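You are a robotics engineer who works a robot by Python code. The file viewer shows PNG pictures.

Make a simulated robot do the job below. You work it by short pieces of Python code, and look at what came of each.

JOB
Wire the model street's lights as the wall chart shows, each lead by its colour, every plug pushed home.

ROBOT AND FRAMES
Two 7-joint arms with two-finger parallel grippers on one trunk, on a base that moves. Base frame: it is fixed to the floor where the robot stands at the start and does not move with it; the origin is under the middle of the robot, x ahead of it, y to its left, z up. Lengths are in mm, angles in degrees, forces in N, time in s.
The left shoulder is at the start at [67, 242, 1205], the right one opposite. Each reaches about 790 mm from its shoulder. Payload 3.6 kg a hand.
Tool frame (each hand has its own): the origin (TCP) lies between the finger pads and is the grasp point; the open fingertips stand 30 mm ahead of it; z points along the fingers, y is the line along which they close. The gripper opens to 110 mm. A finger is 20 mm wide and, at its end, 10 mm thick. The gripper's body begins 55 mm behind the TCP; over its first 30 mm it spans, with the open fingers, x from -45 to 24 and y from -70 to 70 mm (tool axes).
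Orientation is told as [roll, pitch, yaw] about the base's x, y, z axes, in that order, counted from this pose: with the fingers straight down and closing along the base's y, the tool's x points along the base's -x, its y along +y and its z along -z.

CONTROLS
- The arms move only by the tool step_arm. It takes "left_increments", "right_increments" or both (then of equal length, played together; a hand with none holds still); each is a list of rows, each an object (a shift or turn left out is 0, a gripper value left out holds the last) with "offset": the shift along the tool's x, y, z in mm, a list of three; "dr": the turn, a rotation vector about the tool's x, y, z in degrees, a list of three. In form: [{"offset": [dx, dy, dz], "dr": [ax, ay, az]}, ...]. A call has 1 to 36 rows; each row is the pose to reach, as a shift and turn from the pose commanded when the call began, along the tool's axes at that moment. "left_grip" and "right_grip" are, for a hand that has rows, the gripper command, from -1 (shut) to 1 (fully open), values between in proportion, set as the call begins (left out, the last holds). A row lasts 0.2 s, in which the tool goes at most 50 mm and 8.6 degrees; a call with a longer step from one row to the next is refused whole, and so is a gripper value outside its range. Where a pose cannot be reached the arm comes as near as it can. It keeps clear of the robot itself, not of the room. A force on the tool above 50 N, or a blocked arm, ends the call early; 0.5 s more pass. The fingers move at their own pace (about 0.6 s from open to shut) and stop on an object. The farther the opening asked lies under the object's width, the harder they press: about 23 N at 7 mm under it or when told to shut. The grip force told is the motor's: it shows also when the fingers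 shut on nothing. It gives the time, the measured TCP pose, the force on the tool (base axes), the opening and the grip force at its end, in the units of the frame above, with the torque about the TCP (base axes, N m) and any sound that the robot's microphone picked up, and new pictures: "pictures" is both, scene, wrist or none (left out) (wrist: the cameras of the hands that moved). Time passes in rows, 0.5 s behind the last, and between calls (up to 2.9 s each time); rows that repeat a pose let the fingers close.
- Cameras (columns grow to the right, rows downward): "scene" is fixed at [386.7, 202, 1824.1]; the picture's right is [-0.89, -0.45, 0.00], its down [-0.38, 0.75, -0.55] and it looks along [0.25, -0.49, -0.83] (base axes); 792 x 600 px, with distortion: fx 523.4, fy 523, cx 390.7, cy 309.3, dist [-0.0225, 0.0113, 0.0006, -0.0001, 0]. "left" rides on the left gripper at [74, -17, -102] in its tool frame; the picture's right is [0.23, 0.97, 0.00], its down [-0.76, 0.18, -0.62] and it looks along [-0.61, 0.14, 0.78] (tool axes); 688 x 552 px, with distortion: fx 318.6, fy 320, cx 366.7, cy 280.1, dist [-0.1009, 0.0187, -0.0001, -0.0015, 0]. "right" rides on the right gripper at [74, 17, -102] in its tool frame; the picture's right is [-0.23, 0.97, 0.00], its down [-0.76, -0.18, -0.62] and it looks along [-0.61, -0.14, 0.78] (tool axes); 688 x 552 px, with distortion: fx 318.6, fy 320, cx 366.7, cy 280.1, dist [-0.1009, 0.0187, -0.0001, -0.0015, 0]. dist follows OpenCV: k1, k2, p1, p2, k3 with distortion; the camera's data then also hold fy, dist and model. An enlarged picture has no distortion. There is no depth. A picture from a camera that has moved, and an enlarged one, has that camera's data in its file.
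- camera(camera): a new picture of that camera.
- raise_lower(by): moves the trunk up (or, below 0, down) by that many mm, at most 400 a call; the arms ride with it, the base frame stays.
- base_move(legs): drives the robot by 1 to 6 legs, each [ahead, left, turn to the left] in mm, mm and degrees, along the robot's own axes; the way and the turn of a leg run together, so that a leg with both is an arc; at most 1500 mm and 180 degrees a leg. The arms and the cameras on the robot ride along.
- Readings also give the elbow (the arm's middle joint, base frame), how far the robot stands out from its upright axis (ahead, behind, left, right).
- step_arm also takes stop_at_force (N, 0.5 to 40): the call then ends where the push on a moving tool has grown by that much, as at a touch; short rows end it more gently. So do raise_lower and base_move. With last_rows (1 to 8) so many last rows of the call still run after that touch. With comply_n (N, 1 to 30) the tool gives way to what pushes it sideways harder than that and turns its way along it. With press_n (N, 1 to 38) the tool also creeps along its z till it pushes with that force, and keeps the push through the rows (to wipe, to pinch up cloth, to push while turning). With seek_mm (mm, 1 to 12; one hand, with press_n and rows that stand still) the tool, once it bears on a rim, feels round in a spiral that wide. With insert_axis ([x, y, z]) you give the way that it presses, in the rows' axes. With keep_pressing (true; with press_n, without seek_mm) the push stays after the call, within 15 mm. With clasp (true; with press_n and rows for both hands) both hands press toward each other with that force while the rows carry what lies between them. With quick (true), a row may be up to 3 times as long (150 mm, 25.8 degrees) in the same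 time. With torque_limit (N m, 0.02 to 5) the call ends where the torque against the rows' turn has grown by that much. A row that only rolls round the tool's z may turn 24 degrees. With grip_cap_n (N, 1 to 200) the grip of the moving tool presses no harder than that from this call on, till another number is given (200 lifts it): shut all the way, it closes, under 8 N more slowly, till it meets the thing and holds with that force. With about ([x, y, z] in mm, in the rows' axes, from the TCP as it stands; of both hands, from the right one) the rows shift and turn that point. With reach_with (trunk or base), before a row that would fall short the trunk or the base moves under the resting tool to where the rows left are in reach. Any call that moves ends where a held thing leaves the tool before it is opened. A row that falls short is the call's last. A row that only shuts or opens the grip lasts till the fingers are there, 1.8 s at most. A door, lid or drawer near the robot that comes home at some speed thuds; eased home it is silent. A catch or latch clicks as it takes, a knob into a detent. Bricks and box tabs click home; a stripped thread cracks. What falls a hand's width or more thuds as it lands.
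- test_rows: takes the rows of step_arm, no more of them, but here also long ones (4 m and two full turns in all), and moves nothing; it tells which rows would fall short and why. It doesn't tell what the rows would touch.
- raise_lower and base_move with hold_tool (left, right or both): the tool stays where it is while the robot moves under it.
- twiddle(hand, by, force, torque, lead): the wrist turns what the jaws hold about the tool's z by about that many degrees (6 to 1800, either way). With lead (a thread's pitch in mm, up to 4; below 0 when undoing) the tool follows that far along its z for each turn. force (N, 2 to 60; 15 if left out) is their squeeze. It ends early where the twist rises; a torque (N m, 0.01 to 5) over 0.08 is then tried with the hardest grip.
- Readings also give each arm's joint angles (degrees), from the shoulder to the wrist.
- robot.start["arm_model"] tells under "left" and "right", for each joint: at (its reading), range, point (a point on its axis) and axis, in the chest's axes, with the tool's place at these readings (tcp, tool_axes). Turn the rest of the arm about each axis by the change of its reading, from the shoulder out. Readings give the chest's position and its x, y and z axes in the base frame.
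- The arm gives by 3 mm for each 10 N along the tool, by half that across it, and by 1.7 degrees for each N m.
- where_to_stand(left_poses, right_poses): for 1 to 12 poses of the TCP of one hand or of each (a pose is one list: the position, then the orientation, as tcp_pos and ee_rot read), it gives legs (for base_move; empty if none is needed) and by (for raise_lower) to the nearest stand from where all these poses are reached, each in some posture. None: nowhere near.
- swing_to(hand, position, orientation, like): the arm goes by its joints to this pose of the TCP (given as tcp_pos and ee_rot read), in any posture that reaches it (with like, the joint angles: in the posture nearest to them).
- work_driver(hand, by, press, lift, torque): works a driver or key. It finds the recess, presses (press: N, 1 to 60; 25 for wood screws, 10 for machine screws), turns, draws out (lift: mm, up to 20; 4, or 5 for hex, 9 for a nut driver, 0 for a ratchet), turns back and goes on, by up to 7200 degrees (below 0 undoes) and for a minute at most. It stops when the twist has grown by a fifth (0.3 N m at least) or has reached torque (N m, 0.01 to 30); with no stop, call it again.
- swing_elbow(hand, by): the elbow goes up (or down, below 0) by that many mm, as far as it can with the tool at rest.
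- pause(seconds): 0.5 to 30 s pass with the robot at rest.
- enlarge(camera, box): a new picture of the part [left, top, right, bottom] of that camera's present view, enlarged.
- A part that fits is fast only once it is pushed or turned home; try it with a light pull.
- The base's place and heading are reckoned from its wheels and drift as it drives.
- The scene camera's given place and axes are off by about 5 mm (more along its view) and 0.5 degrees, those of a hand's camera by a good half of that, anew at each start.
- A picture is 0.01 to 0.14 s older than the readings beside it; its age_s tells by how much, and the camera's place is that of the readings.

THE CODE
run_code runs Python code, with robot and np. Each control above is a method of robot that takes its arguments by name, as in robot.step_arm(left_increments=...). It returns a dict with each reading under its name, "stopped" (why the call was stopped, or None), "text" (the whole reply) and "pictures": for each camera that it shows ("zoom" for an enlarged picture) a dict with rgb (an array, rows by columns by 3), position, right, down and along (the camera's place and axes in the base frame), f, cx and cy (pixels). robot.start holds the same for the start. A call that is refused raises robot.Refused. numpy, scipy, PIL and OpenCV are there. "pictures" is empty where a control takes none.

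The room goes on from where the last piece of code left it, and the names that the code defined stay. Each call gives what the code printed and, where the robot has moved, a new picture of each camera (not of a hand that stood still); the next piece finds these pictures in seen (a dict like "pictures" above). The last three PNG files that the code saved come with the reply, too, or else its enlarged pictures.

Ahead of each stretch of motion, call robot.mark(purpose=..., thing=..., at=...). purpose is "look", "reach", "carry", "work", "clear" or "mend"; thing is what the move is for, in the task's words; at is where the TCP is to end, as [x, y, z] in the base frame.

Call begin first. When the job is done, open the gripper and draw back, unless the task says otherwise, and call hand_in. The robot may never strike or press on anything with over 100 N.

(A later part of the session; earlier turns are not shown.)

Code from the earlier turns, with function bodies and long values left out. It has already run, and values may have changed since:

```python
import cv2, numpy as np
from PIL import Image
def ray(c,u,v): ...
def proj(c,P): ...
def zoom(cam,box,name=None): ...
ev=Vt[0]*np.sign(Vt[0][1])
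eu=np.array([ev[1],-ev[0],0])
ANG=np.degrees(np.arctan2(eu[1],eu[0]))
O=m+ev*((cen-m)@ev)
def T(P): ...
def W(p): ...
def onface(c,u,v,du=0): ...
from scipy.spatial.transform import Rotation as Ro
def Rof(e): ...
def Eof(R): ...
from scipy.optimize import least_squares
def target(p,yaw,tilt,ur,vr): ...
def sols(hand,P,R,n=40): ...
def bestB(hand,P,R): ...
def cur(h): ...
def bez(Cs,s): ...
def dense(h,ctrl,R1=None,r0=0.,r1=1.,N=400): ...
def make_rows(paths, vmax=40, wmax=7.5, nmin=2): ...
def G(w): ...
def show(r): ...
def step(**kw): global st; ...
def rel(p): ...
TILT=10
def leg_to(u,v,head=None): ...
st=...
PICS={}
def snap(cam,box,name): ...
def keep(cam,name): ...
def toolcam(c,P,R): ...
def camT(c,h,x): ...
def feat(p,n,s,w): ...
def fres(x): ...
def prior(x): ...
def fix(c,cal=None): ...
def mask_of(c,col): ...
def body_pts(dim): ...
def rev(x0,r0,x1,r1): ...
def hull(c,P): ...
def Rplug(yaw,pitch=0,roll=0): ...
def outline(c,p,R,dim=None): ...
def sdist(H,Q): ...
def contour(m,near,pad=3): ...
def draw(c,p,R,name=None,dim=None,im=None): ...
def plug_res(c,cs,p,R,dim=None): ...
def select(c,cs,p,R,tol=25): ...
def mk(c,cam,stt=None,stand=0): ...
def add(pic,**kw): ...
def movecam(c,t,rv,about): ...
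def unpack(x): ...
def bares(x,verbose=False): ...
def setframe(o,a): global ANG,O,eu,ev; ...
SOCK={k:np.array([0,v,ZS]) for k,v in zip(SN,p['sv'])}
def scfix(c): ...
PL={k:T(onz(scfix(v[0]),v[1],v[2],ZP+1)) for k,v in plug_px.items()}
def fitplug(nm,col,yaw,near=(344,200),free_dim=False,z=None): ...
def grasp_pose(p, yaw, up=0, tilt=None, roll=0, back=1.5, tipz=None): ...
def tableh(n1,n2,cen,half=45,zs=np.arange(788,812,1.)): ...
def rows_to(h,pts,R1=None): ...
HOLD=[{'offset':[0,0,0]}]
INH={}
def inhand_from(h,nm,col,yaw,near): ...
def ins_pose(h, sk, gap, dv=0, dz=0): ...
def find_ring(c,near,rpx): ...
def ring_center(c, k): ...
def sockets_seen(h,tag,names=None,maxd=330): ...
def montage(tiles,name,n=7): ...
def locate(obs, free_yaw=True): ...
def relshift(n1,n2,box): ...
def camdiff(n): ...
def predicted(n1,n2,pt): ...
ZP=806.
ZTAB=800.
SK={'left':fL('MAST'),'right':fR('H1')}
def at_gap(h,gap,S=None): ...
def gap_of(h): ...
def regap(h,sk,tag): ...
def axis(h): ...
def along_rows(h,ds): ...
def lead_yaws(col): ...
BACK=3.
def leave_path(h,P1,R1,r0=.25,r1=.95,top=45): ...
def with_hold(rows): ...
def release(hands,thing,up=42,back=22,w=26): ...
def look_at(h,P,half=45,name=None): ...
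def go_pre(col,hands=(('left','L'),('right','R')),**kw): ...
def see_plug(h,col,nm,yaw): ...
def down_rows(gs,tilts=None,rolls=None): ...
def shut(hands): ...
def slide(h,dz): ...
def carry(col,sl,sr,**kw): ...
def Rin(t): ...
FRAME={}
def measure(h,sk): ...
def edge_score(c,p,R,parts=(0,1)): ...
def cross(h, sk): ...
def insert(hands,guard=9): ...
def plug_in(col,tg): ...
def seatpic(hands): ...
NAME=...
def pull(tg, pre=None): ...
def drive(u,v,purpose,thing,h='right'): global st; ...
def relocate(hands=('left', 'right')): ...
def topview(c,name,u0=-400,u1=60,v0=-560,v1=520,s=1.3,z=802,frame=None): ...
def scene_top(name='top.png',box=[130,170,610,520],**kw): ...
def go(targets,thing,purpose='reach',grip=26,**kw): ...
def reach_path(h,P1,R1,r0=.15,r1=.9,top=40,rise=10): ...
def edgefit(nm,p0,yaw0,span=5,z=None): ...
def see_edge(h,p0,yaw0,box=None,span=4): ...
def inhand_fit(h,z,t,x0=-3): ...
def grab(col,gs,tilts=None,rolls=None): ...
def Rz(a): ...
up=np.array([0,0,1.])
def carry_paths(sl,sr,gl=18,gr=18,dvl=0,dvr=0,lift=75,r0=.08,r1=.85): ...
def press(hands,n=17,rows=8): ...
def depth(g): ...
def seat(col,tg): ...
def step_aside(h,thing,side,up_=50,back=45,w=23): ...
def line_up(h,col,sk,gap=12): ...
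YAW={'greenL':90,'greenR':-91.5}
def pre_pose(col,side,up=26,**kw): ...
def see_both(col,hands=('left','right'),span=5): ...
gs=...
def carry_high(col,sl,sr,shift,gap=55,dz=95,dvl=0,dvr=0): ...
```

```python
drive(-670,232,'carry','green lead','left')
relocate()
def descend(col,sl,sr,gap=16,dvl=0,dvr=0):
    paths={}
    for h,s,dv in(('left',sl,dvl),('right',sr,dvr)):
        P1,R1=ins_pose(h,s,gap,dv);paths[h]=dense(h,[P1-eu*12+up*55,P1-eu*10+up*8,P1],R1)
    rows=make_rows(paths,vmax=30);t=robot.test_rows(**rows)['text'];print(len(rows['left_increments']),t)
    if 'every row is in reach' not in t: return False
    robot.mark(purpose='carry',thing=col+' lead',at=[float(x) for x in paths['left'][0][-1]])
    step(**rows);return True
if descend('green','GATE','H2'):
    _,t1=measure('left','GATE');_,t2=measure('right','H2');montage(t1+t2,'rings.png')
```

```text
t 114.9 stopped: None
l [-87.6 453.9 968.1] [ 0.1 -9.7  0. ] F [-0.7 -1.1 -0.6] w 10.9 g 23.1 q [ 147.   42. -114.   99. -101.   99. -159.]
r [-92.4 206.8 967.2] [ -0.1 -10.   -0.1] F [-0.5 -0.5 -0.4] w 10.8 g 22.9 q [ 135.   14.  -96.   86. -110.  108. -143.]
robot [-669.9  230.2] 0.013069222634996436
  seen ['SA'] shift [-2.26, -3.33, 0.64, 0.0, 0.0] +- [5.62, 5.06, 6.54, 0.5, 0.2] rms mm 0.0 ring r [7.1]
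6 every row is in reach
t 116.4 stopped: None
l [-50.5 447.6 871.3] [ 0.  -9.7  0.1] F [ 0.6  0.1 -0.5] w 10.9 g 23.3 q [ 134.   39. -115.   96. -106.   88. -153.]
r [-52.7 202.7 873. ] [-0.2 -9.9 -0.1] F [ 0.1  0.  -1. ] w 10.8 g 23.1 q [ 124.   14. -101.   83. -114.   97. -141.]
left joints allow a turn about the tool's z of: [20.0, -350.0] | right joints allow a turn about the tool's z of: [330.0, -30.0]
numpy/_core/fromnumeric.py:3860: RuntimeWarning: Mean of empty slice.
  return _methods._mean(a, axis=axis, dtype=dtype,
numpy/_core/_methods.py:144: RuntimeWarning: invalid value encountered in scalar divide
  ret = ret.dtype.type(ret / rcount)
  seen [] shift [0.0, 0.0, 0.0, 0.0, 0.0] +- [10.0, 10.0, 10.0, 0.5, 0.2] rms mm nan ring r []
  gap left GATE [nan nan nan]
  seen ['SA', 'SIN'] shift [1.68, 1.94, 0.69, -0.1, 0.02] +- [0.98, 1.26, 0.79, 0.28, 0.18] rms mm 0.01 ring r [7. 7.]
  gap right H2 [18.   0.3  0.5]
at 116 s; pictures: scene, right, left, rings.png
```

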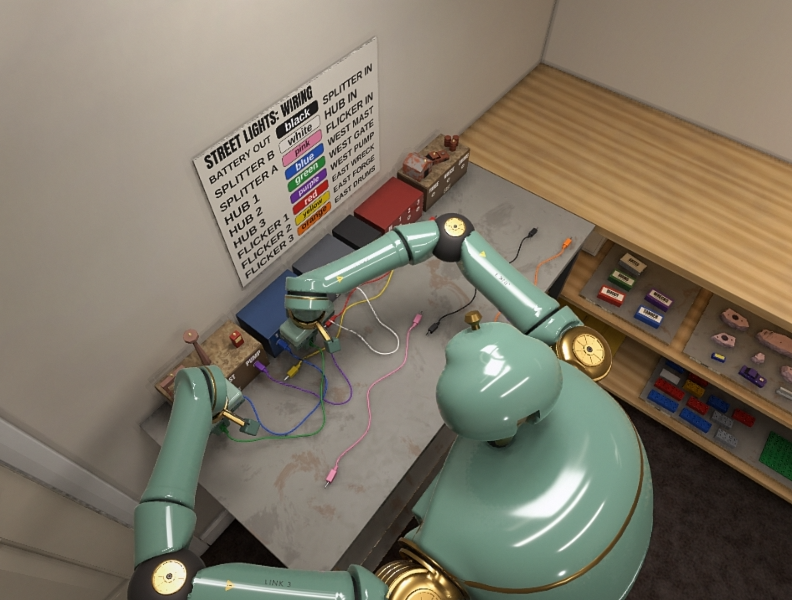

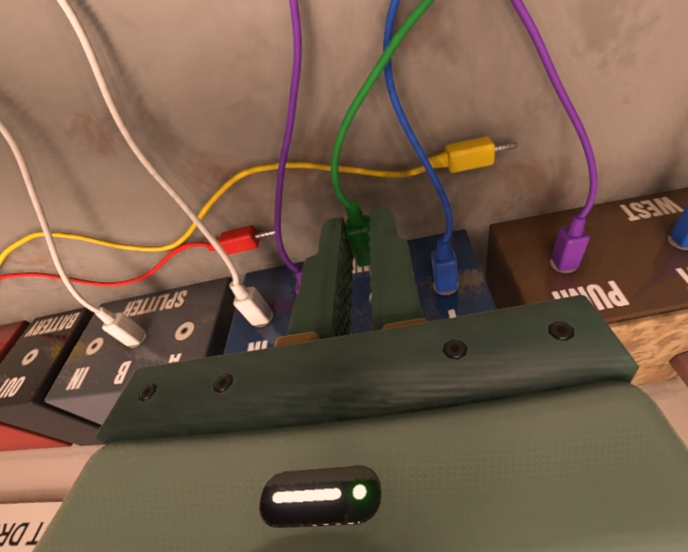

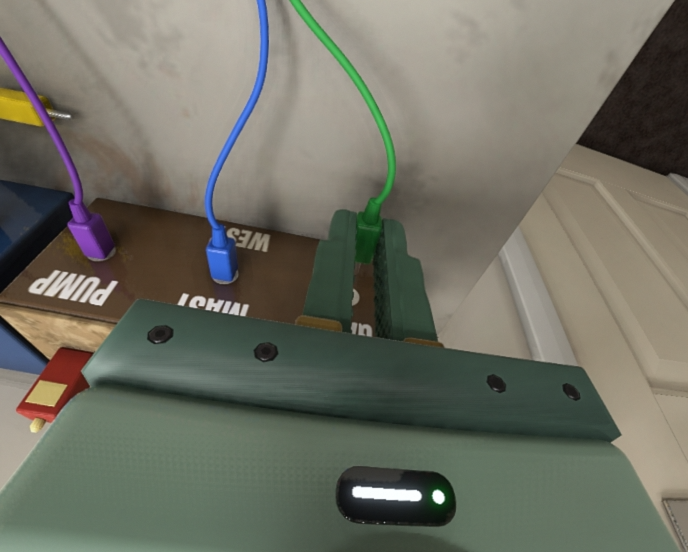

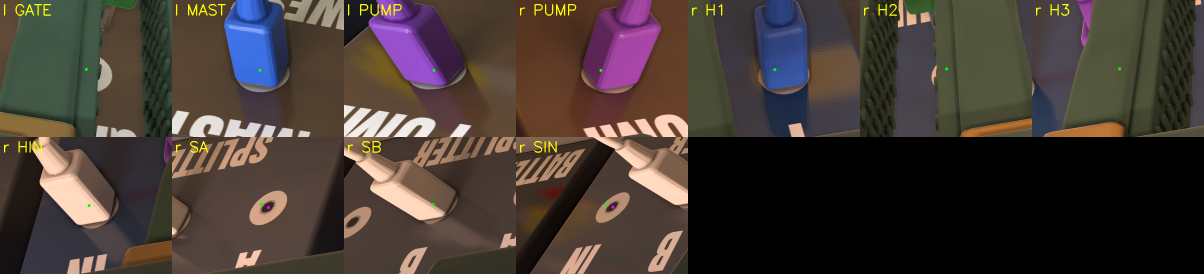

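```python
FILLED={'MAST','H1','PUMP','H3','HIN','SB'}
RR=7.03
def arc_views(h,maxd=300):
    base=keep(h,'tmp');cf=fix(base);out=[]
    for k in SOCK:
        P=W(SOCK[k]);d=P-cf['position']
        if np.linalg.norm(d)>maxd or d@cf['along']<0.66*np.linalg.norm(d): continue
        u,v=proj(cf,P)[0]
        if not(14<u<674 and 14<v<400): continue
        s=38;x0=int(np.clip(u-s*1.25,0,688-2.5*s));y0=int(np.clip(v-s,0,552-2*s))
        c=dict(zoom(h,[x0,y0,x0+2.5*s,y0+2*s]));c['cam']=h;c['tcp']=base['tcp'];f=fix(c)
        im=cv2.GaussianBlur(c['rgb'].astype(np.float32),(0,0),1.5)
        if h=='right': im=im*np.array([1/1.25,1,1.12],np.float32)
        g=np.log(im.min(2)+10);f['g']=g;f['sat']=1-im.min(2)/(im.max(2)+1);out.append((k,f))
    return out
TH=np.linspace(0,2*np.pi,72,endpoint=False);CV=np.cos(TH);SV=np.sin(TH)
def samp(a,uv): uv=uv.astype(np.float32);return cv2.remap(a,uv[None,:,0],uv[None,:,1],cv2.INTER_LINEAR,borderMode=cv2.BORDER_REPLICATE)[0]
def circ(f,C,r): return proj(f,C+r*(CV[:,None]*ev+SV[:,None]*up))
def arc_ok(k,f,C):
    if k not in FILLED: return np.ones(len(TH),bool)
    H=outline(f,C-eu*13,Rplug(ANG))[0];return sdist(H,circ(f,C,RR))>5
def arc_fit(views,x0=np.zeros(3),span=4):
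    def Cof(k,x): return W(SOCK[k]+x)
    def score(x):
        s=0
        for k,f in views:
            C=Cof(k,x);a=circ(f,C,RR-.45);d=samp(f['g'],a)-samp(f['g'],circ(f,C,RR+.45))
            s+=(np.clip(d,0,.5)*(samp(f['sat'],a)<.35)*OK[k]).sum()
        return s
    OK={k:arc_ok(k,f,Cof(k,x0)) for k,f in views};g=np.arange(-span,span+.01,1.)
    x=max((x0+[a,b,c] for a in g for b in g for c in g),key=score)
    for it,wd in enumerate((1.,.7,.5)):
        pts=[]
        for k,f in views:
            C=Cof(k,x);rs=np.arange(RR-wd,RR+wd+.01,.05);pr=np.array([samp(f['g'],circ(f,C,r)) for r in rs]);d=pr[:-4]-pr[4:];j=d.argmax(0);r=rs[j+2]
            sat=samp(f['sat'],circ(f,C,RR-.4));ok=arc_ok(k,f,C)&(d.max(0)>.12)&(j>0)&(j<len(d)-1)&(sat<.35)
            ok&=np.roll(ok,1)|np.roll(ok,-1)
            if ok.sum()>=6:
                uv=proj(f,C+r[:,None]*(CV[:,None]*ev+SV[:,None]*up))[ok];D=np.array([ray(f,*q)[1] for q in uv]);pts.append((k,f,uv,D))
        def res(x):
            r=[]
            for k,f,uv,D in pts:
                C=Cof(k,x);o=f['position'];Q=o+D*(((C-o)@eu)/(D@eu))[:,None];r.append((np.linalg.norm(Q-C,axis=1)-RR)/.1)
            return np.r_[np.concatenate(r),(x-x0)/3]
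        s=least_squares(res,x,loss='cauchy');x=s.x
    sd=np.sqrt(np.diag(np.linalg.inv(s.jac.T@s.jac)))*2
    print('  arcs',{k:len(uv) for k,_,uv,_ in pts},'shift',x.round(2).tolist(),'+-',sd.round(2).tolist(),'median mm',round(float(np.median(np.abs(s.fun))*.1),3))
    tiles=[];used={k:uv for k,_,uv,_ in pts}
    for k,f in views:
        im=f['rgb'].copy();cv2.polylines(im,[circ(f,Cof(k,x),RR).round().astype(np.int32)],True,(0,255,255),2)
        for q in used.get(k,[]): cv2.circle(im,tuple(np.round(q).astype(int)),4,(255,0,255),-1)
        cv2.putText(im,f['cam'][0]+' '+k,(10,60),0,2,(255,255,0),4);tiles.append(cv2.resize(im,(258,205),interpolation=cv2.INTER_AREA))
    return x,tiles
def measure(h,sk):
    x,t=arc_fit(arc_views(h));f=lambda k:W(SOCK[k]+x);SK[h]=f(sk);FRAME[h]=f;g=gap_of(h);print('  gap',h,sk,g);return g,t
def relocate(hands=('left','right'),span=6):
    xs=[];tl=[]
    for h in hands:
        x,t=arc_fit(arc_views(h,330),span=span);xs.append(x);tl+=t
    montage(tl,'rings.png',5);x=np.mean(xs,0);setframe(W([x[0],x[1],0]),ANG)
import time;t0=time.time()
relocate()
_,t1=measure('left','GATE');_,t2=measure('right','H2');montage(t1+t2,'rings.png',5);print(time.time()-t0)
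```

```text
arcs {'GATE': 26, 'MAST': 35, 'PUMP': 36} shift [1.19, 0.84, 0.04] +- [0.09, 0.04, 0.08] median mm 0.043
  arcs {'PUMP': 13, 'H1': 22, 'H2': 16, 'HIN': 24, 'SA': 72, 'SB': 34, 'SIN': 48} shift [1.7, 2.03, 0.81] +- [0.06, 0.05, 0.05] median mm 0.115
  arcs {'GATE': 26, 'MAST': 34, 'PUMP': 36} shift [-0.25, -0.62, 0.01] +- [0.09, 0.04, 0.08] median mm 0.049
  gap left GATE [17.6  0.1 -0.7]
  arcs {'PUMP': 20, 'H1': 23, 'H2': 14, 'HIN': 34, 'SA': 66, 'SB': 35} shift [0.39, 0.55, 0.79] +- [0.06, 0.05, 0.05] median mm 0.118
  gap right H2 [17.9  0.2  0.5]
34.196309328079224
at 116 s; pictures: rings.png
```

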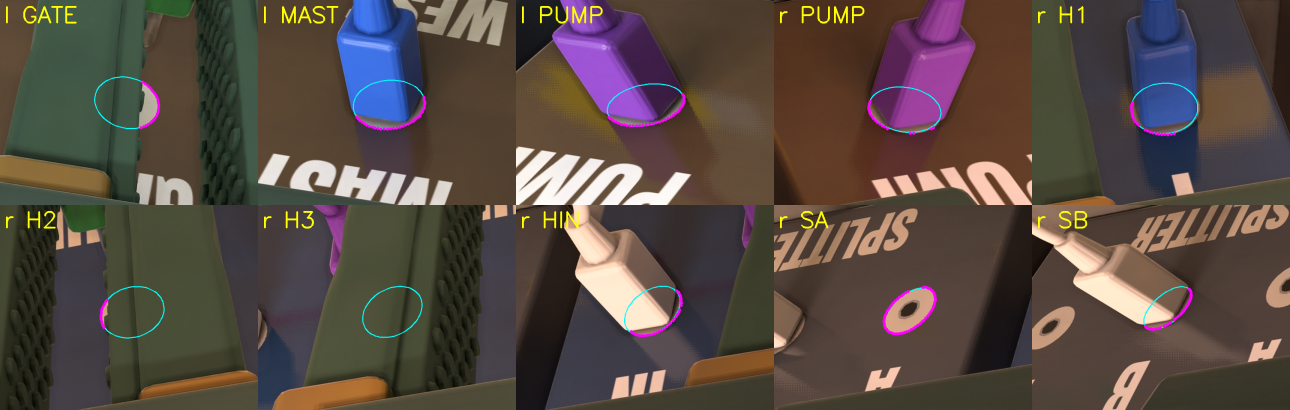

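```python
def plug_in(col,tg):
    hands=list(tg)
    robot.mark(purpose='work',thing=col+' plug into '+' and '.join(NAME[s] for s in tg.values()),at=[float(x) for x in at_gap(hands[0],-15)[0]])
    insert(hands)
    gs={h:gap_of(h) for h in hands};print('  by readings',gs)
    if all(g[0]<-5 for g in gs.values()):
        FILLED.update(tg.values());press(hands)
    gs={h:measure(h,tg[h])[0] for h in hands}
    seatpic(hands);return gs
print(seat('green',{'left':'GATE','right':'H2'}))
```

```text
t 118.6 stopped: None
l [-24.4 446.1 871.8] [ 0.  -9.4  0. ] F [-5.3 -0.8 -1.8] w 10.9 g 22.6 q [ 132.   35. -114.   87. -104.   88. -158.]
r [-26.5 200.9 871. ] [ 0.4 -9.2 -0.2] F [-6.5 -1.3  1.7] w 10.8 g 23.8 q [ 123.   11. -101.   74. -112.   97. -148.]
left joints allow a turn about the tool's z of: [10.0, -350.0] | right joints allow a turn about the tool's z of: [340.0, -20.0]
  by readings {'left': array([-9.7,  0. , -0.3]), 'right': array([-9.5,  0.1, -2. ])}
t 120.4 stopped: None
l [-17.5 446.6 871.3] [ 0.  -8.9  0.1] F [-12.5   0.5  -2.9] w 10.9 g 22.5 q [ 132.   34. -114.   84. -103.   88. -160.]
r [-20.5 199.7 871.6] [ 0.2 -8.7 -0.1] F [-15.4  -3.3  -0.5] w 10.8 g 23.1 q [ 123.   10. -102.   70. -112.   98. -150.]
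left joints allow a turn about the tool's z of: [10.0, -360.0] | right joints allow a turn about the tool's z of: [340.0, -20.0] | heard: snap, snap
  arcs {'GATE': 9, 'MAST': 37, 'PUMP': 38} shift [0.51, -0.0, -0.23] +- [0.14, 0.1, 0.15] median mm 0.053
  gap left GATE [-15.7  -0.1  -0.9]
  arcs {'PUMP': 19, 'H1': 22, 'H2': 7, 'H3': 13, 'HIN': 35, 'SA': 71, 'SB': 29, 'SIN': 52} shift [0.59, -0.74, -0.34] +- [0.04, 0.06, 0.06] median mm 0.1
  gap right H2 [-15.1   0.2  -0.6]
depth {'left': np.float64(-15.0), 'right': np.float64(-14.6)}
t 122.3 stopped: stopped in row 7 (left hand): the force on the tool changed by as much as was asked; the commanded pose now lies on the row's line, as far along as the tool got
l [-17.8 446.8 870.9] [ 0.  -9.6 -0.1] F [ 0.3 -3.3 -0.8] w 10.9 g 23.0 q [ 132.   35. -114.   86. -104.   88. -158.]
r [-21.5 199.7 871.4] [ 0.3 -9.4 -0.1] F [ 0.4  1.9 -1. ] w 10.8 g 23.4 q [ 123.   11. -101.   73. -112.   97. -148.]
left joints allow a turn about the tool's z of: [10.0, -360.0] | right joints allow a turn about the tool's z of: [340.0, -20.0] | stopped in row 7 (left hand): the force on the tool changed by as much as was asked; the commanded pose now lies on the row's line, as far along as the tool got
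  arcs {'MAST': 35, 'PUMP': 30} shift [0.38, 0.13, -0.38] +- [0.2, 0.12, 0.2] median mm 0.067
  gap left GATE [-15.8  -0.1  -0.7]
  arcs {'PUMP': 10, 'H1': 8, 'HIN': 37, 'SA': 72, 'SB': 32, 'SIN': 53} shift [-1.03, 0.23, 0.66] +- [0.08, 0.13, 0.09] median mm 0.083
  gap right H2 [-16.   -0.7  -1.3]
after pull {'left': np.float64(-15.3), 'right': np.float64(-15.0)}
True
at 122 s; pictures: scene, right, left, seat.png
```

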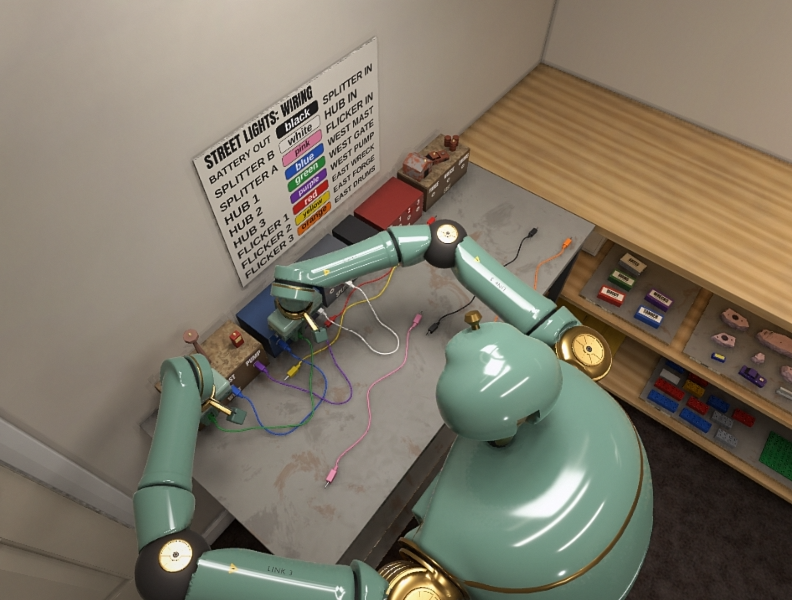

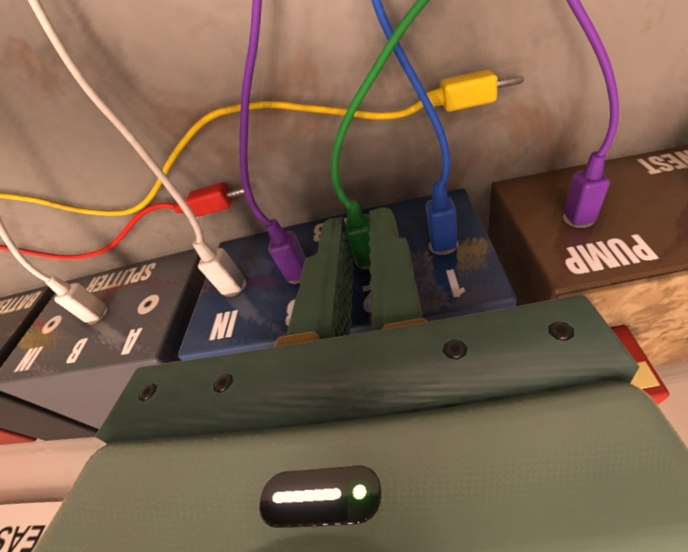

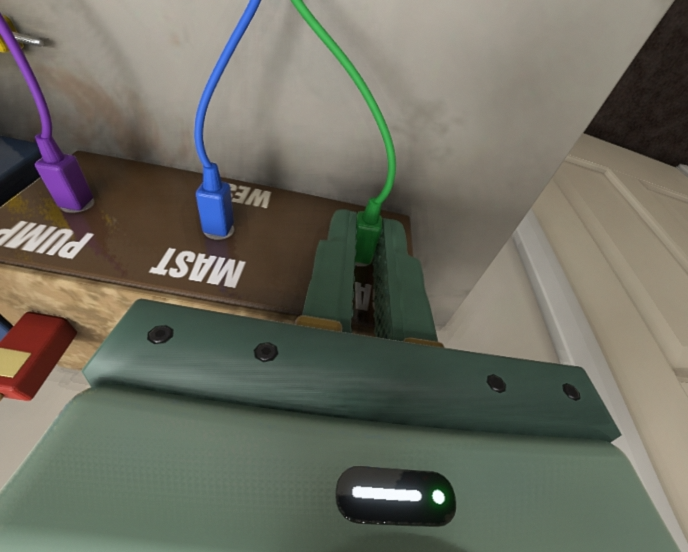

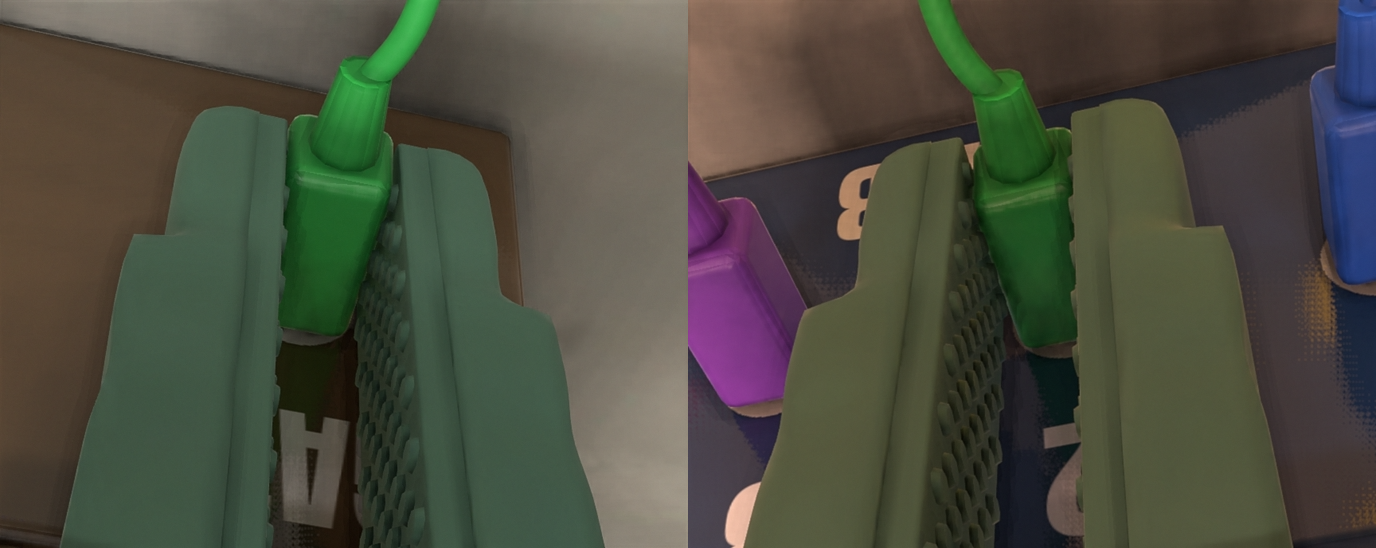

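```python
release(['left','right'],'green lead',up=50,back=50,w=22)
drive(-668,-165,'reach','red lead')
relocate()
```

```text
t 124.3 stopped: None
l [-68.1 446.  923.1] [ 0.  -9.6 -0.1] F [-0.3 -0.3  0.2] w 21.9 g 0.0 q [ 140.   40. -113.   98. -104.   94. -155.]
r [-71.9 201.2 920.5] [ 0.3 -9.4 -0.1] F [ 0.9 -0.1  0.2] w 21.9 g 0.0 q [ 130.   15.  -99.   85. -111.  102. -142.]
left joints allow a turn about the tool's z of: [10.0, -360.0] | right joints allow a turn about the tool's z of: [340.0, -30.0]
t 126.8 stopped: None
l [-68.8  48.4 921.9] [ 0.  -9.6 -0.1] F [-0.   1.1 -0.2] w 21.9 g 0.0 q [ 140.   40. -114.   98. -104.   94. -155.]
r [ -73.4 -198.5  920.6] [ 0.3 -9.4 -0.1] F [ 0.9 -0.3 -0.7] w 21.9 g 0.0 q [ 130.   15.  -99.   85. -111.  102. -142.]
robot [-669.4 -165.1] 0.013069222634996436
  arcs {'H1': 7, 'H2': 7, 'H3': 19, 'HIN': 20, 'SA': 72, 'SIN': 62, 'BAT': 33, 'FIN': 15} shift [-1.69, 0.87, -0.7] +- [0.07, 0.04, 0.07] median mm 0.137
  arcs {'SIN': 72, 'BAT': 72, 'FIN': 72, 'F1': 7, 'F2': 14, 'F3': 21, 'FORGE': 50, 'WRECK': 49} shift [-3.2, 0.46, -0.03] +- [0.04, 0.04, 0.05] median mm 0.138
at 127 s; pictures: scene, right, left, rings.png
```

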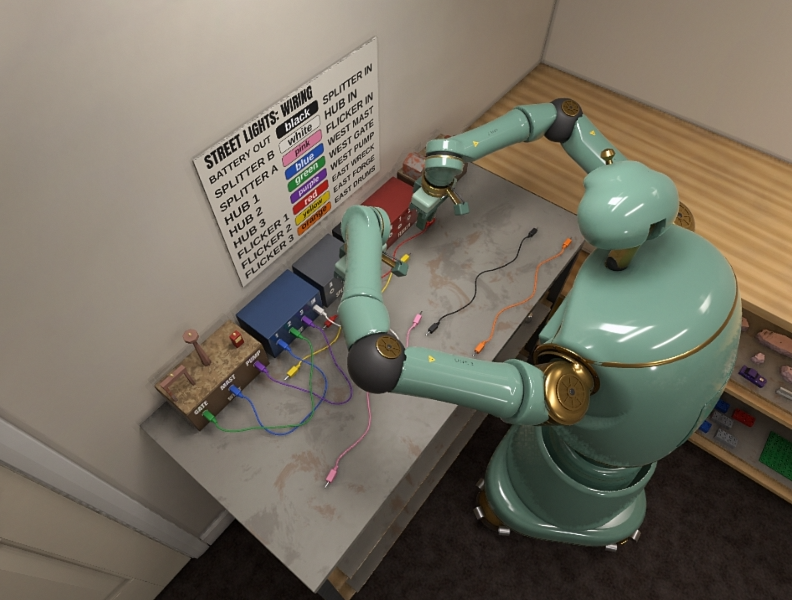

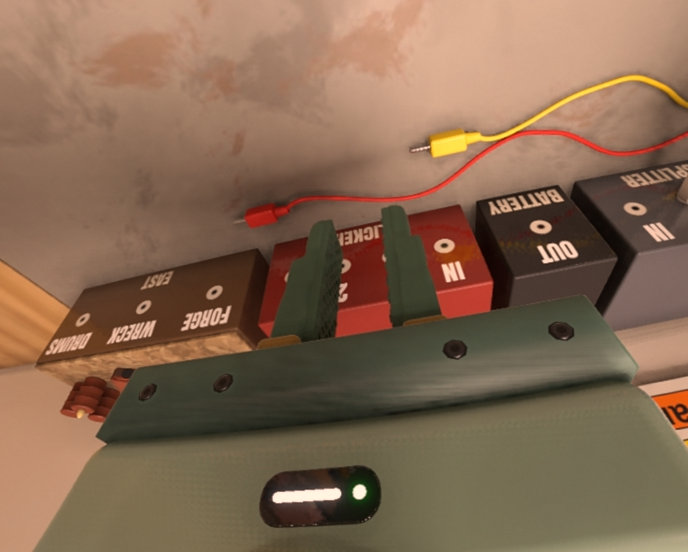

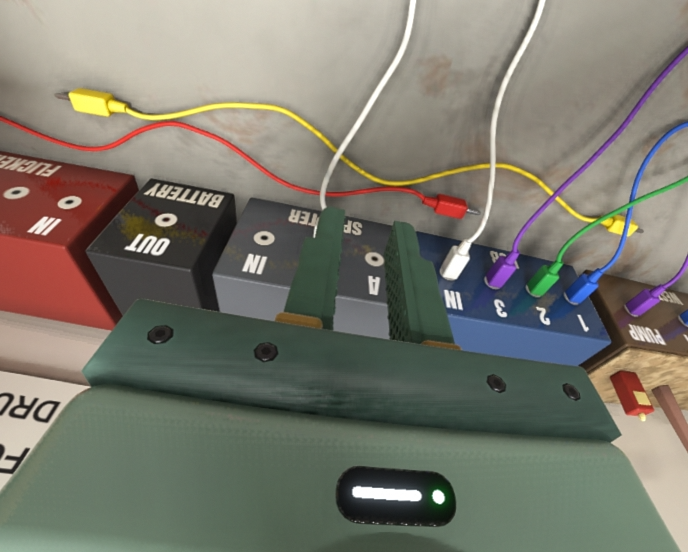

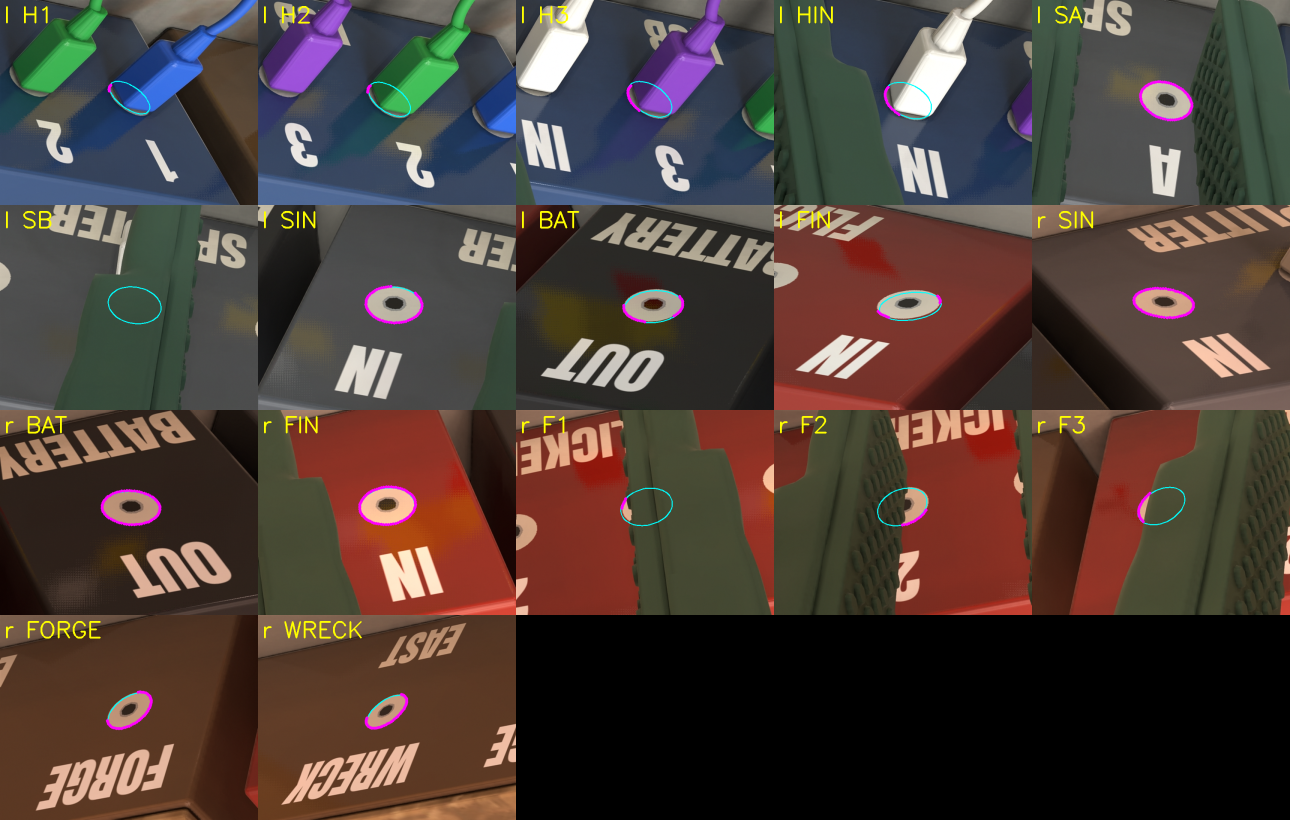

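```python
def reheading():
    ys=[];xs=[]
    for h in('left','right'):
        o,t=sockets_seen(h,'tmp',names=[k for k in SOCK if k not in FILLED],maxd=380)
        if len(o)>=3:
            f,x,v0=locate(o);ys.append(x[3]);xs.append([x[0],x[1],v0])
            print('   ',{k:(T(onface(fix(c),*uv,du=(f(k)-O)@eu))-T(f(k)))[1:].round(2).tolist() for c,k,uv,_ in o})
    if ys:
        y=np.mean(ys);m=np.mean(xs,0);setframe(W([m[0]+np.radians(y)*m[2],m[1],0]),ANG+y)
reheading()
def grasp_pose(p,yaw,up=0,tilt=None,roll=0,back=1.5,tipz=None):
    tilt=TILT if tilt is None else tilt;tipz=ZTAB+3 if tipz is None else tipz
    tipz+=20*abs(np.sin(np.radians(roll)))-7*(np.sin(np.radians(10))-np.sin(np.radians(tilt)))-(.4 if roll else 0)
    R=Rz(yaw)@Ro.from_euler('x',roll,degrees=True).as_matrix()@Rof([0,-tilt,0]);d=Rplug(yaw)[:,0]
    mid=np.r_[p[:2],ZP]-back*d
    tip=mid+R[:,2]*((tipz-ZP)/R[2,2])
    return tip-R[:,2]*(30+up),R
def body_clear(P,R):
    # least height of the gripper's rail and side box over the boxes' tops, where they overhang
    pts=np.array([[x,y,-55] for x in np.linspace(-23,24,5) for y in np.linspace(-56,56,29)]+[[x,y,-60] for x in(-45,-35) for y in np.linspace(-30,30,13)]+[[74+a,b,-102+c] for a in(-17,17) for b in(-34,34) for c in(-17,17)])
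    Q=np.array([T(P+R@q) for q in pts]);o=Q[Q[:,0]>-2]
    return (round(o[:,2].min()-888,1) if len(o) else None,'front',round(Q[:,0].max(),1))
P1,R1=pre_pose('red','R',tilt=4,roll=10);Pg,_=pre_pose('red','R',up=0,tilt=4,roll=10);print(T(P1),T(Pg),body_clear(Pg,R1))
pa=reach_path('right',P1,R1);rows=make_rows({'right':pa});print(robot.test_rows(**rows)['text'])
print([body_clear(pa[0][i],cur('right')[1]@Ro.from_rotvec(np.radians(pa[1][i])).as_matrix()) for i in range(0,400,50)])
```

```text
seen ['SA', 'SIN', 'BAT', 'FIN'] shift [0.32, 0.3, -0.53, -0.25, -0.04] +- [0.21, 0.11, 0.22, 0.12, 0.12] rms mm 0.02 ring r [7.  7.  7.  7.1]
    {'SA': [-0.02, -0.02], 'SIN': [0.04, 0.02], 'BAT': [0.01, 0.01], 'FIN': [-0.03, -0.01]}
  seen ['SIN', 'BAT', 'FIN', 'FORGE', 'WRECK', 'DRUMS'] shift [-0.96, -0.12, 0.03, -0.1, -0.07] +- [0.09, 0.12, 0.1, 0.04, 0.04] rms mm 0.11 ring r [7.1 7.1 7.1 7.1 7.  7.1]
    {'SIN': [0.05, -0.03], 'BAT': [0.02, 0.03], 'FIN': [-0.1, 0.01], 'FORGE': [-0.06, -0.01], 'WRECK': [0.42, 0.01], 'DRUMS': [-0.34, -0.0]}
[ -43.  -277.9  860.4] [ -38.5 -279.7  834.8] (np.float64(7.5), 'front', np.float64(7.5))
every row is in reach
[(None, 'front', np.float64(-35.8)), (None, 'front', np.float64(-36.6)), (None, 'front', np.float64(-29.6)), (None, 'front', np.float64(-20.3)), (None, 'front', np.float64(-12.9)), (None, 'front', np.float64(-2.7)), (np.float64(69.1), 'front', np.float64(0.7)), (np.float64(52.0), 'front', np.float64(0.2))]
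at 127 s; pictures: scene, 644_zoom.png, 645_zoom.png, 646_zoom.png
```

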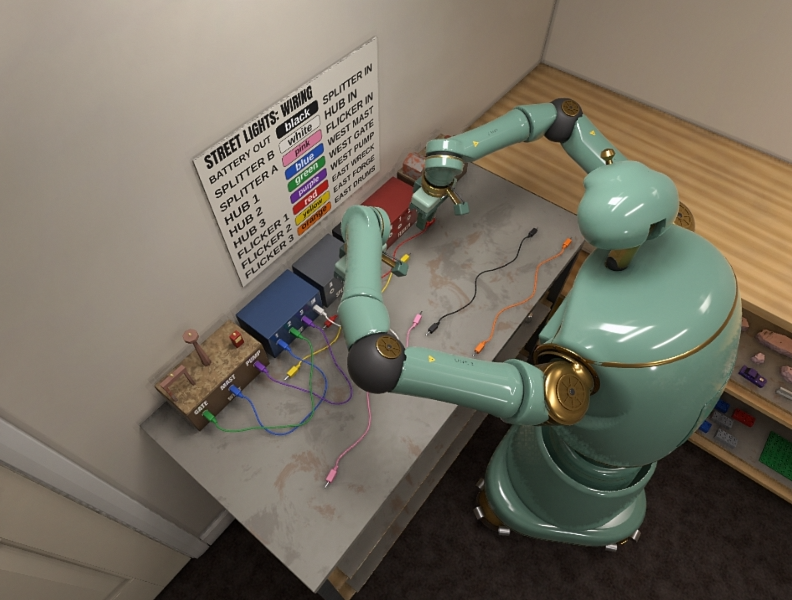

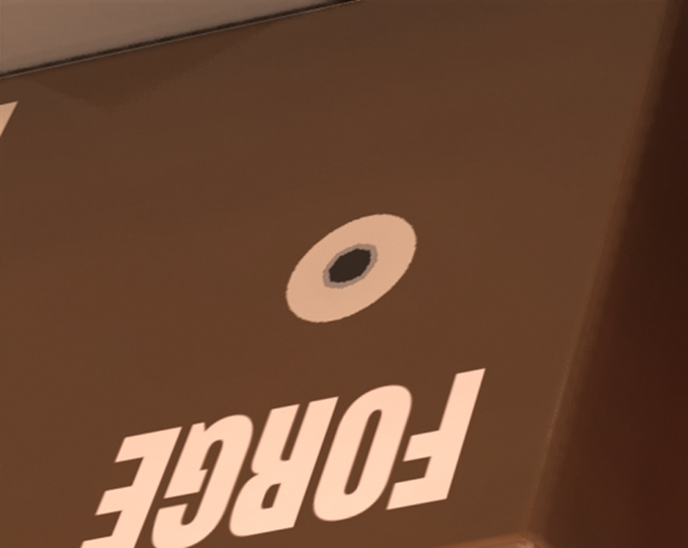

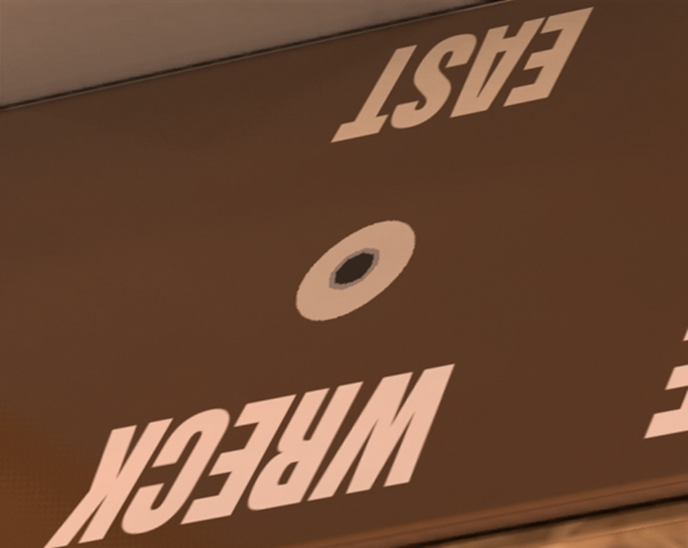

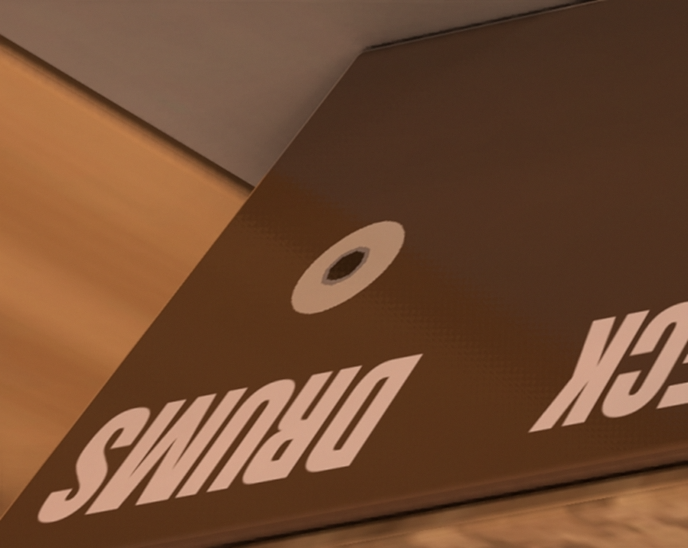

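```python
SOCK['FORGE'][1]=-334.1;SOCK['WRECK'][1]=-404.1;SOCK['DRUMS'][1]=-474.1
if go({'right':(P1,R1)},'red lead, right plug',grip=22):
    gs=see_both('red',('right',))
```

```text
15 every row is in reach
t 130.3 stopped: None
l [-66.6  47.3 922.1] [ 0.  -9.6 -0. ] F [ 0.2 -0.4 -0.3] w 21.9 g 0.1 q [ 140.   40. -114.   98. -104.   94. -155.]
r [ -44.3 -276.6  859.5] [ 10.1  -3.9 -90.6] F [-0.5 -0.7  0.2] w 21.9 g 0.1 q [ 119.   24.  -96.   88. -126.  105.  -59.]
right joints allow a turn about the tool's z of: [250.0, -120.0]
rp [ -34.9 -281.6  806. ] -90.0 moved [-0.7  3.4  0.1]
at 130 s; pictures: scene, right, fit.png
```

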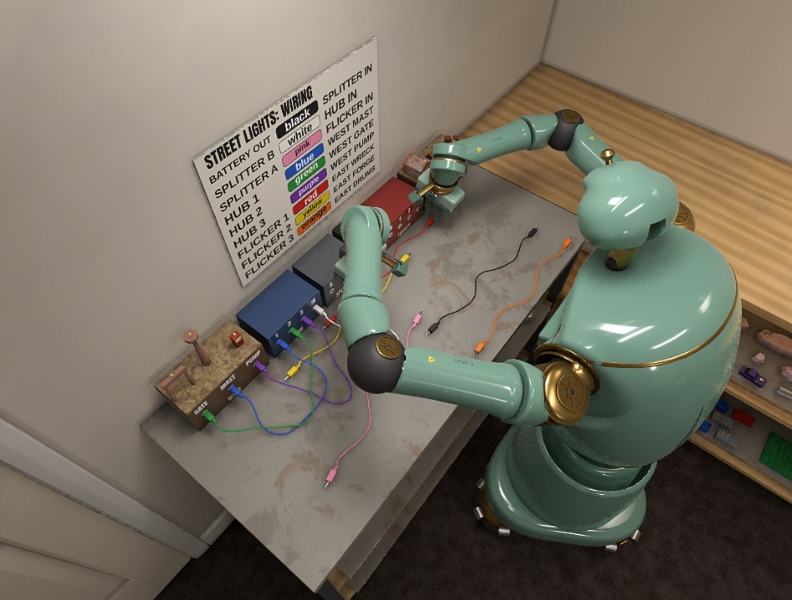

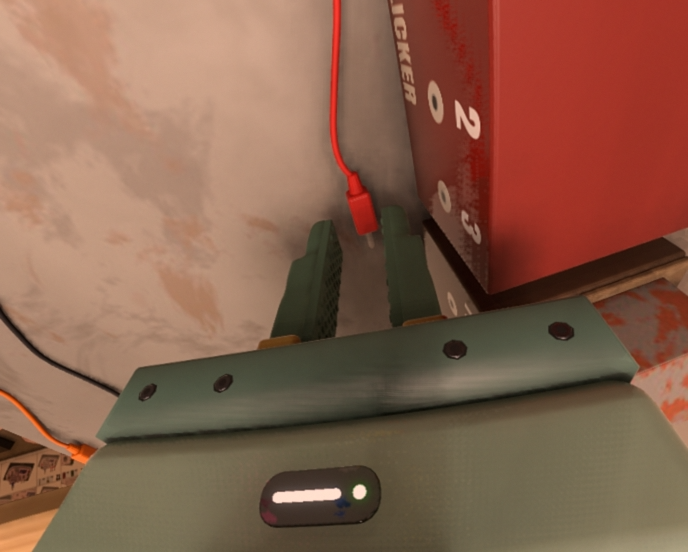

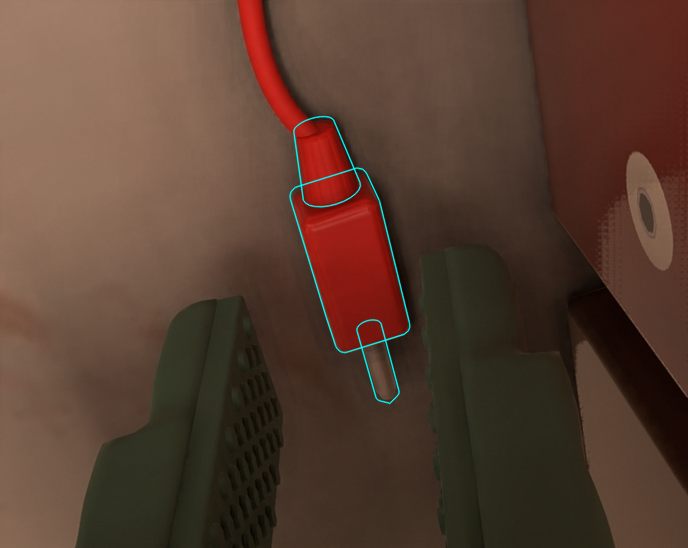

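```python
def grab(col,gs,tilts=None,rolls=None,guard=None):
    rows,paths=down_rows(gs,tilts,rolls)
    t=robot.test_rows(**rows)['text']
    if 'every row is in reach' not in t: print(t);return False
    h0=list(gs)[0];robot.mark(purpose='reach',thing=col+' lead',at=[float(x) for x in paths[h0][0][-1]])
    step(**rows,**({'stop_at_force':guard} if guard else {}));z1={h:cur(h)[0][2] for h in gs}
    if st['stopped']: return False
    step(**{h+'_increments':HOLD for h in gs},**{h+'_grip':-1 for h in gs})
    ims=[]
    for h,g in gs.items():
        P,R=cur(h);P=P.copy();P[2]=np.mean([z1[h],P[2],paths[h][0][-1][2]]);r=np.radians(abs((rolls or {}).get(h,0)))
        q=R.T@(g[0]+up*6*(np.cos(r)+np.sin(r)-1)-P);ax=R.T@Rplug(g[1])[:,0]
        ims.append(inhand_fit(h,q[2],np.degrees(np.arctan2(ax[2],-ax[0])),q[0]))
    Image.fromarray(np.hstack(ims)).save('held.png');return True
print(grab('red',gs,{'right':4},{'right':10},guard=4))
```

```text
t 131.7 stopped: None
l [-66.6  47.1 922. ] [ 0.  -9.6 -0. ] F [ 0.1  0.4 -0.2] w 21.9 g 0.0 q [ 140.   40. -114.   98. -104.   94. -155.]
r [ -38.  -276.7  834.8] [ 10.1  -3.9 -90.6] F [-0.7 -0.6  0.3] w 21.9 g 0.0 q [ 116.   24.  -97.   88. -127.  103.  -58.]
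right joints allow a turn about the tool's z of: [250.0, -120.0]
t 132.3 stopped: None
l [-66.7  47.1 922. ] [ 0.  -9.6 -0. ] F [ 0.6 -0.6 -0.1] w 21.9 g 0.0 q [ 140.   40. -114.   98. -104.   94. -155.]
r [ -38.3 -277.6  836.6] [ 10.1  -3.9 -90.6] F [ 0.3 -1.   3.8] w 11.3 g 23.2 q [ 117.   24.  -97.   87. -127.  103.  -58.]
right joints allow a turn about the tool's z of: [250.0, -120.0]
  in hand right [-1.8  0.  28.9] 3.9
True
at 132 s; pictures: scene, right, held.png
```

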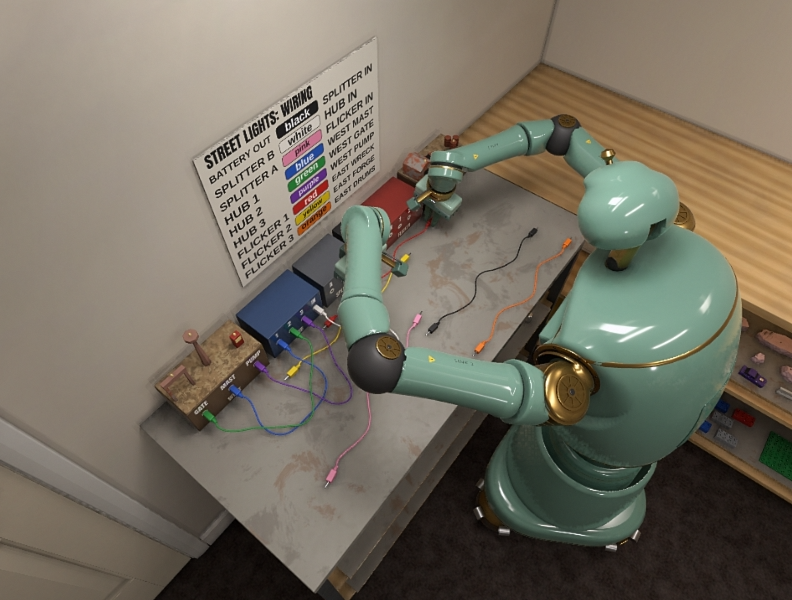

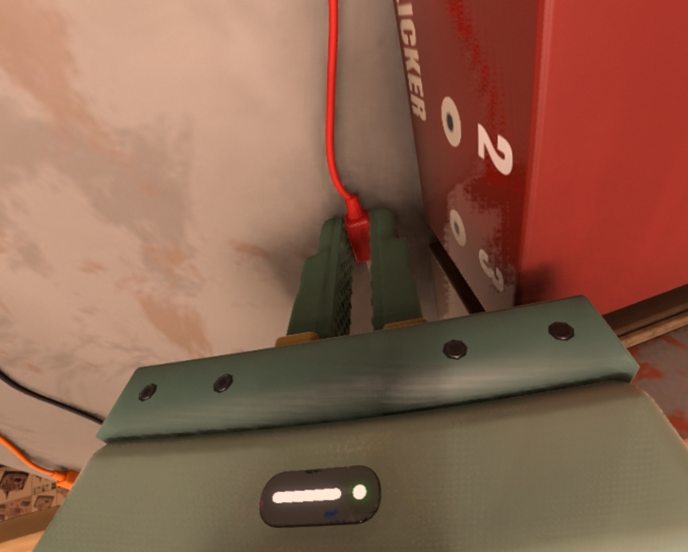

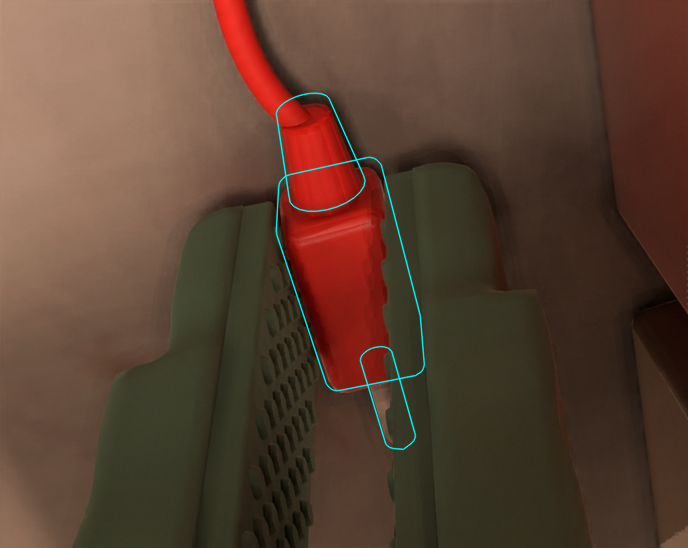

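```python
def path_clear(h,pa):
    out=[body_clear(pa[0][i],cur(h)[1]@Ro.from_rotvec(np.radians(pa[1][i])).as_matrix()) for i in range(0,400,20)]
    return 'least height',min([o[0] for o in out if o[0] is not None] or [None]),'front',max(o[2] for o in out)
P0,R_=cur('right');P1,R1=ins_pose('right','WRECK',17)
pa=dense('right',[P0-R_[:,2]*30,W([-44,-350,865]),W([-52,-420,875]),P1],R1,.3,1.)
rows=make_rows({'right':pa},vmax=22);print(len(rows['right_increments']),robot.test_rows(**rows)['text'],path_clear('right',pa))
robot.mark(purpose='carry',thing='red plug to EAST WRECK',at=[float(x) for x in P1])
step(**rows)
im=inhand_fit('right',INH['right'][0][2],INH['right'][1],INH['right'][0][0]);Image.fromarray(im).save('held.png')
g,t=measure('right','WRECK');montage(t,'rings.png',5)
keep('left','tmp');Image.fromarray(PICS['tmp']['rgb']).save('left.png')
```

```text
16 every row is in reach ('least height', np.float64(9.4), 'front', np.float64(7.5))
t 135.9 stopped: None
l [-66.6  47.1 922.1] [ 0.  -9.6 -0. ] F [0.7 0.2 0.8] w 21.9 g 0.0 q [ 140.   40. -114.   98. -104.   94. -155.]
r [ -47.6 -404.1  872.4] [-0.1 -3.9 -0.3] F [-1.   0.9 -0.2] w 11.3 g 23.0 q [ 128.   41. -107.   90. -110.   99. -164.]
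right joints allow a turn about the tool's z of: [360.0, -10.0]
  in hand right [-1.8  0.  28.9] 3.9
  arcs {'F3': 72, 'FORGE': 72, 'WRECK': 16, 'DRUMS': 59} shift [1.07, 0.04, 0.2] +- [0.05, 0.03, 0.06] median mm 0.099
  gap right WRECK [17.5 -0.3 -1.5]
at 136 s; pictures: scene, right, held.png, rings.png, left.png
```

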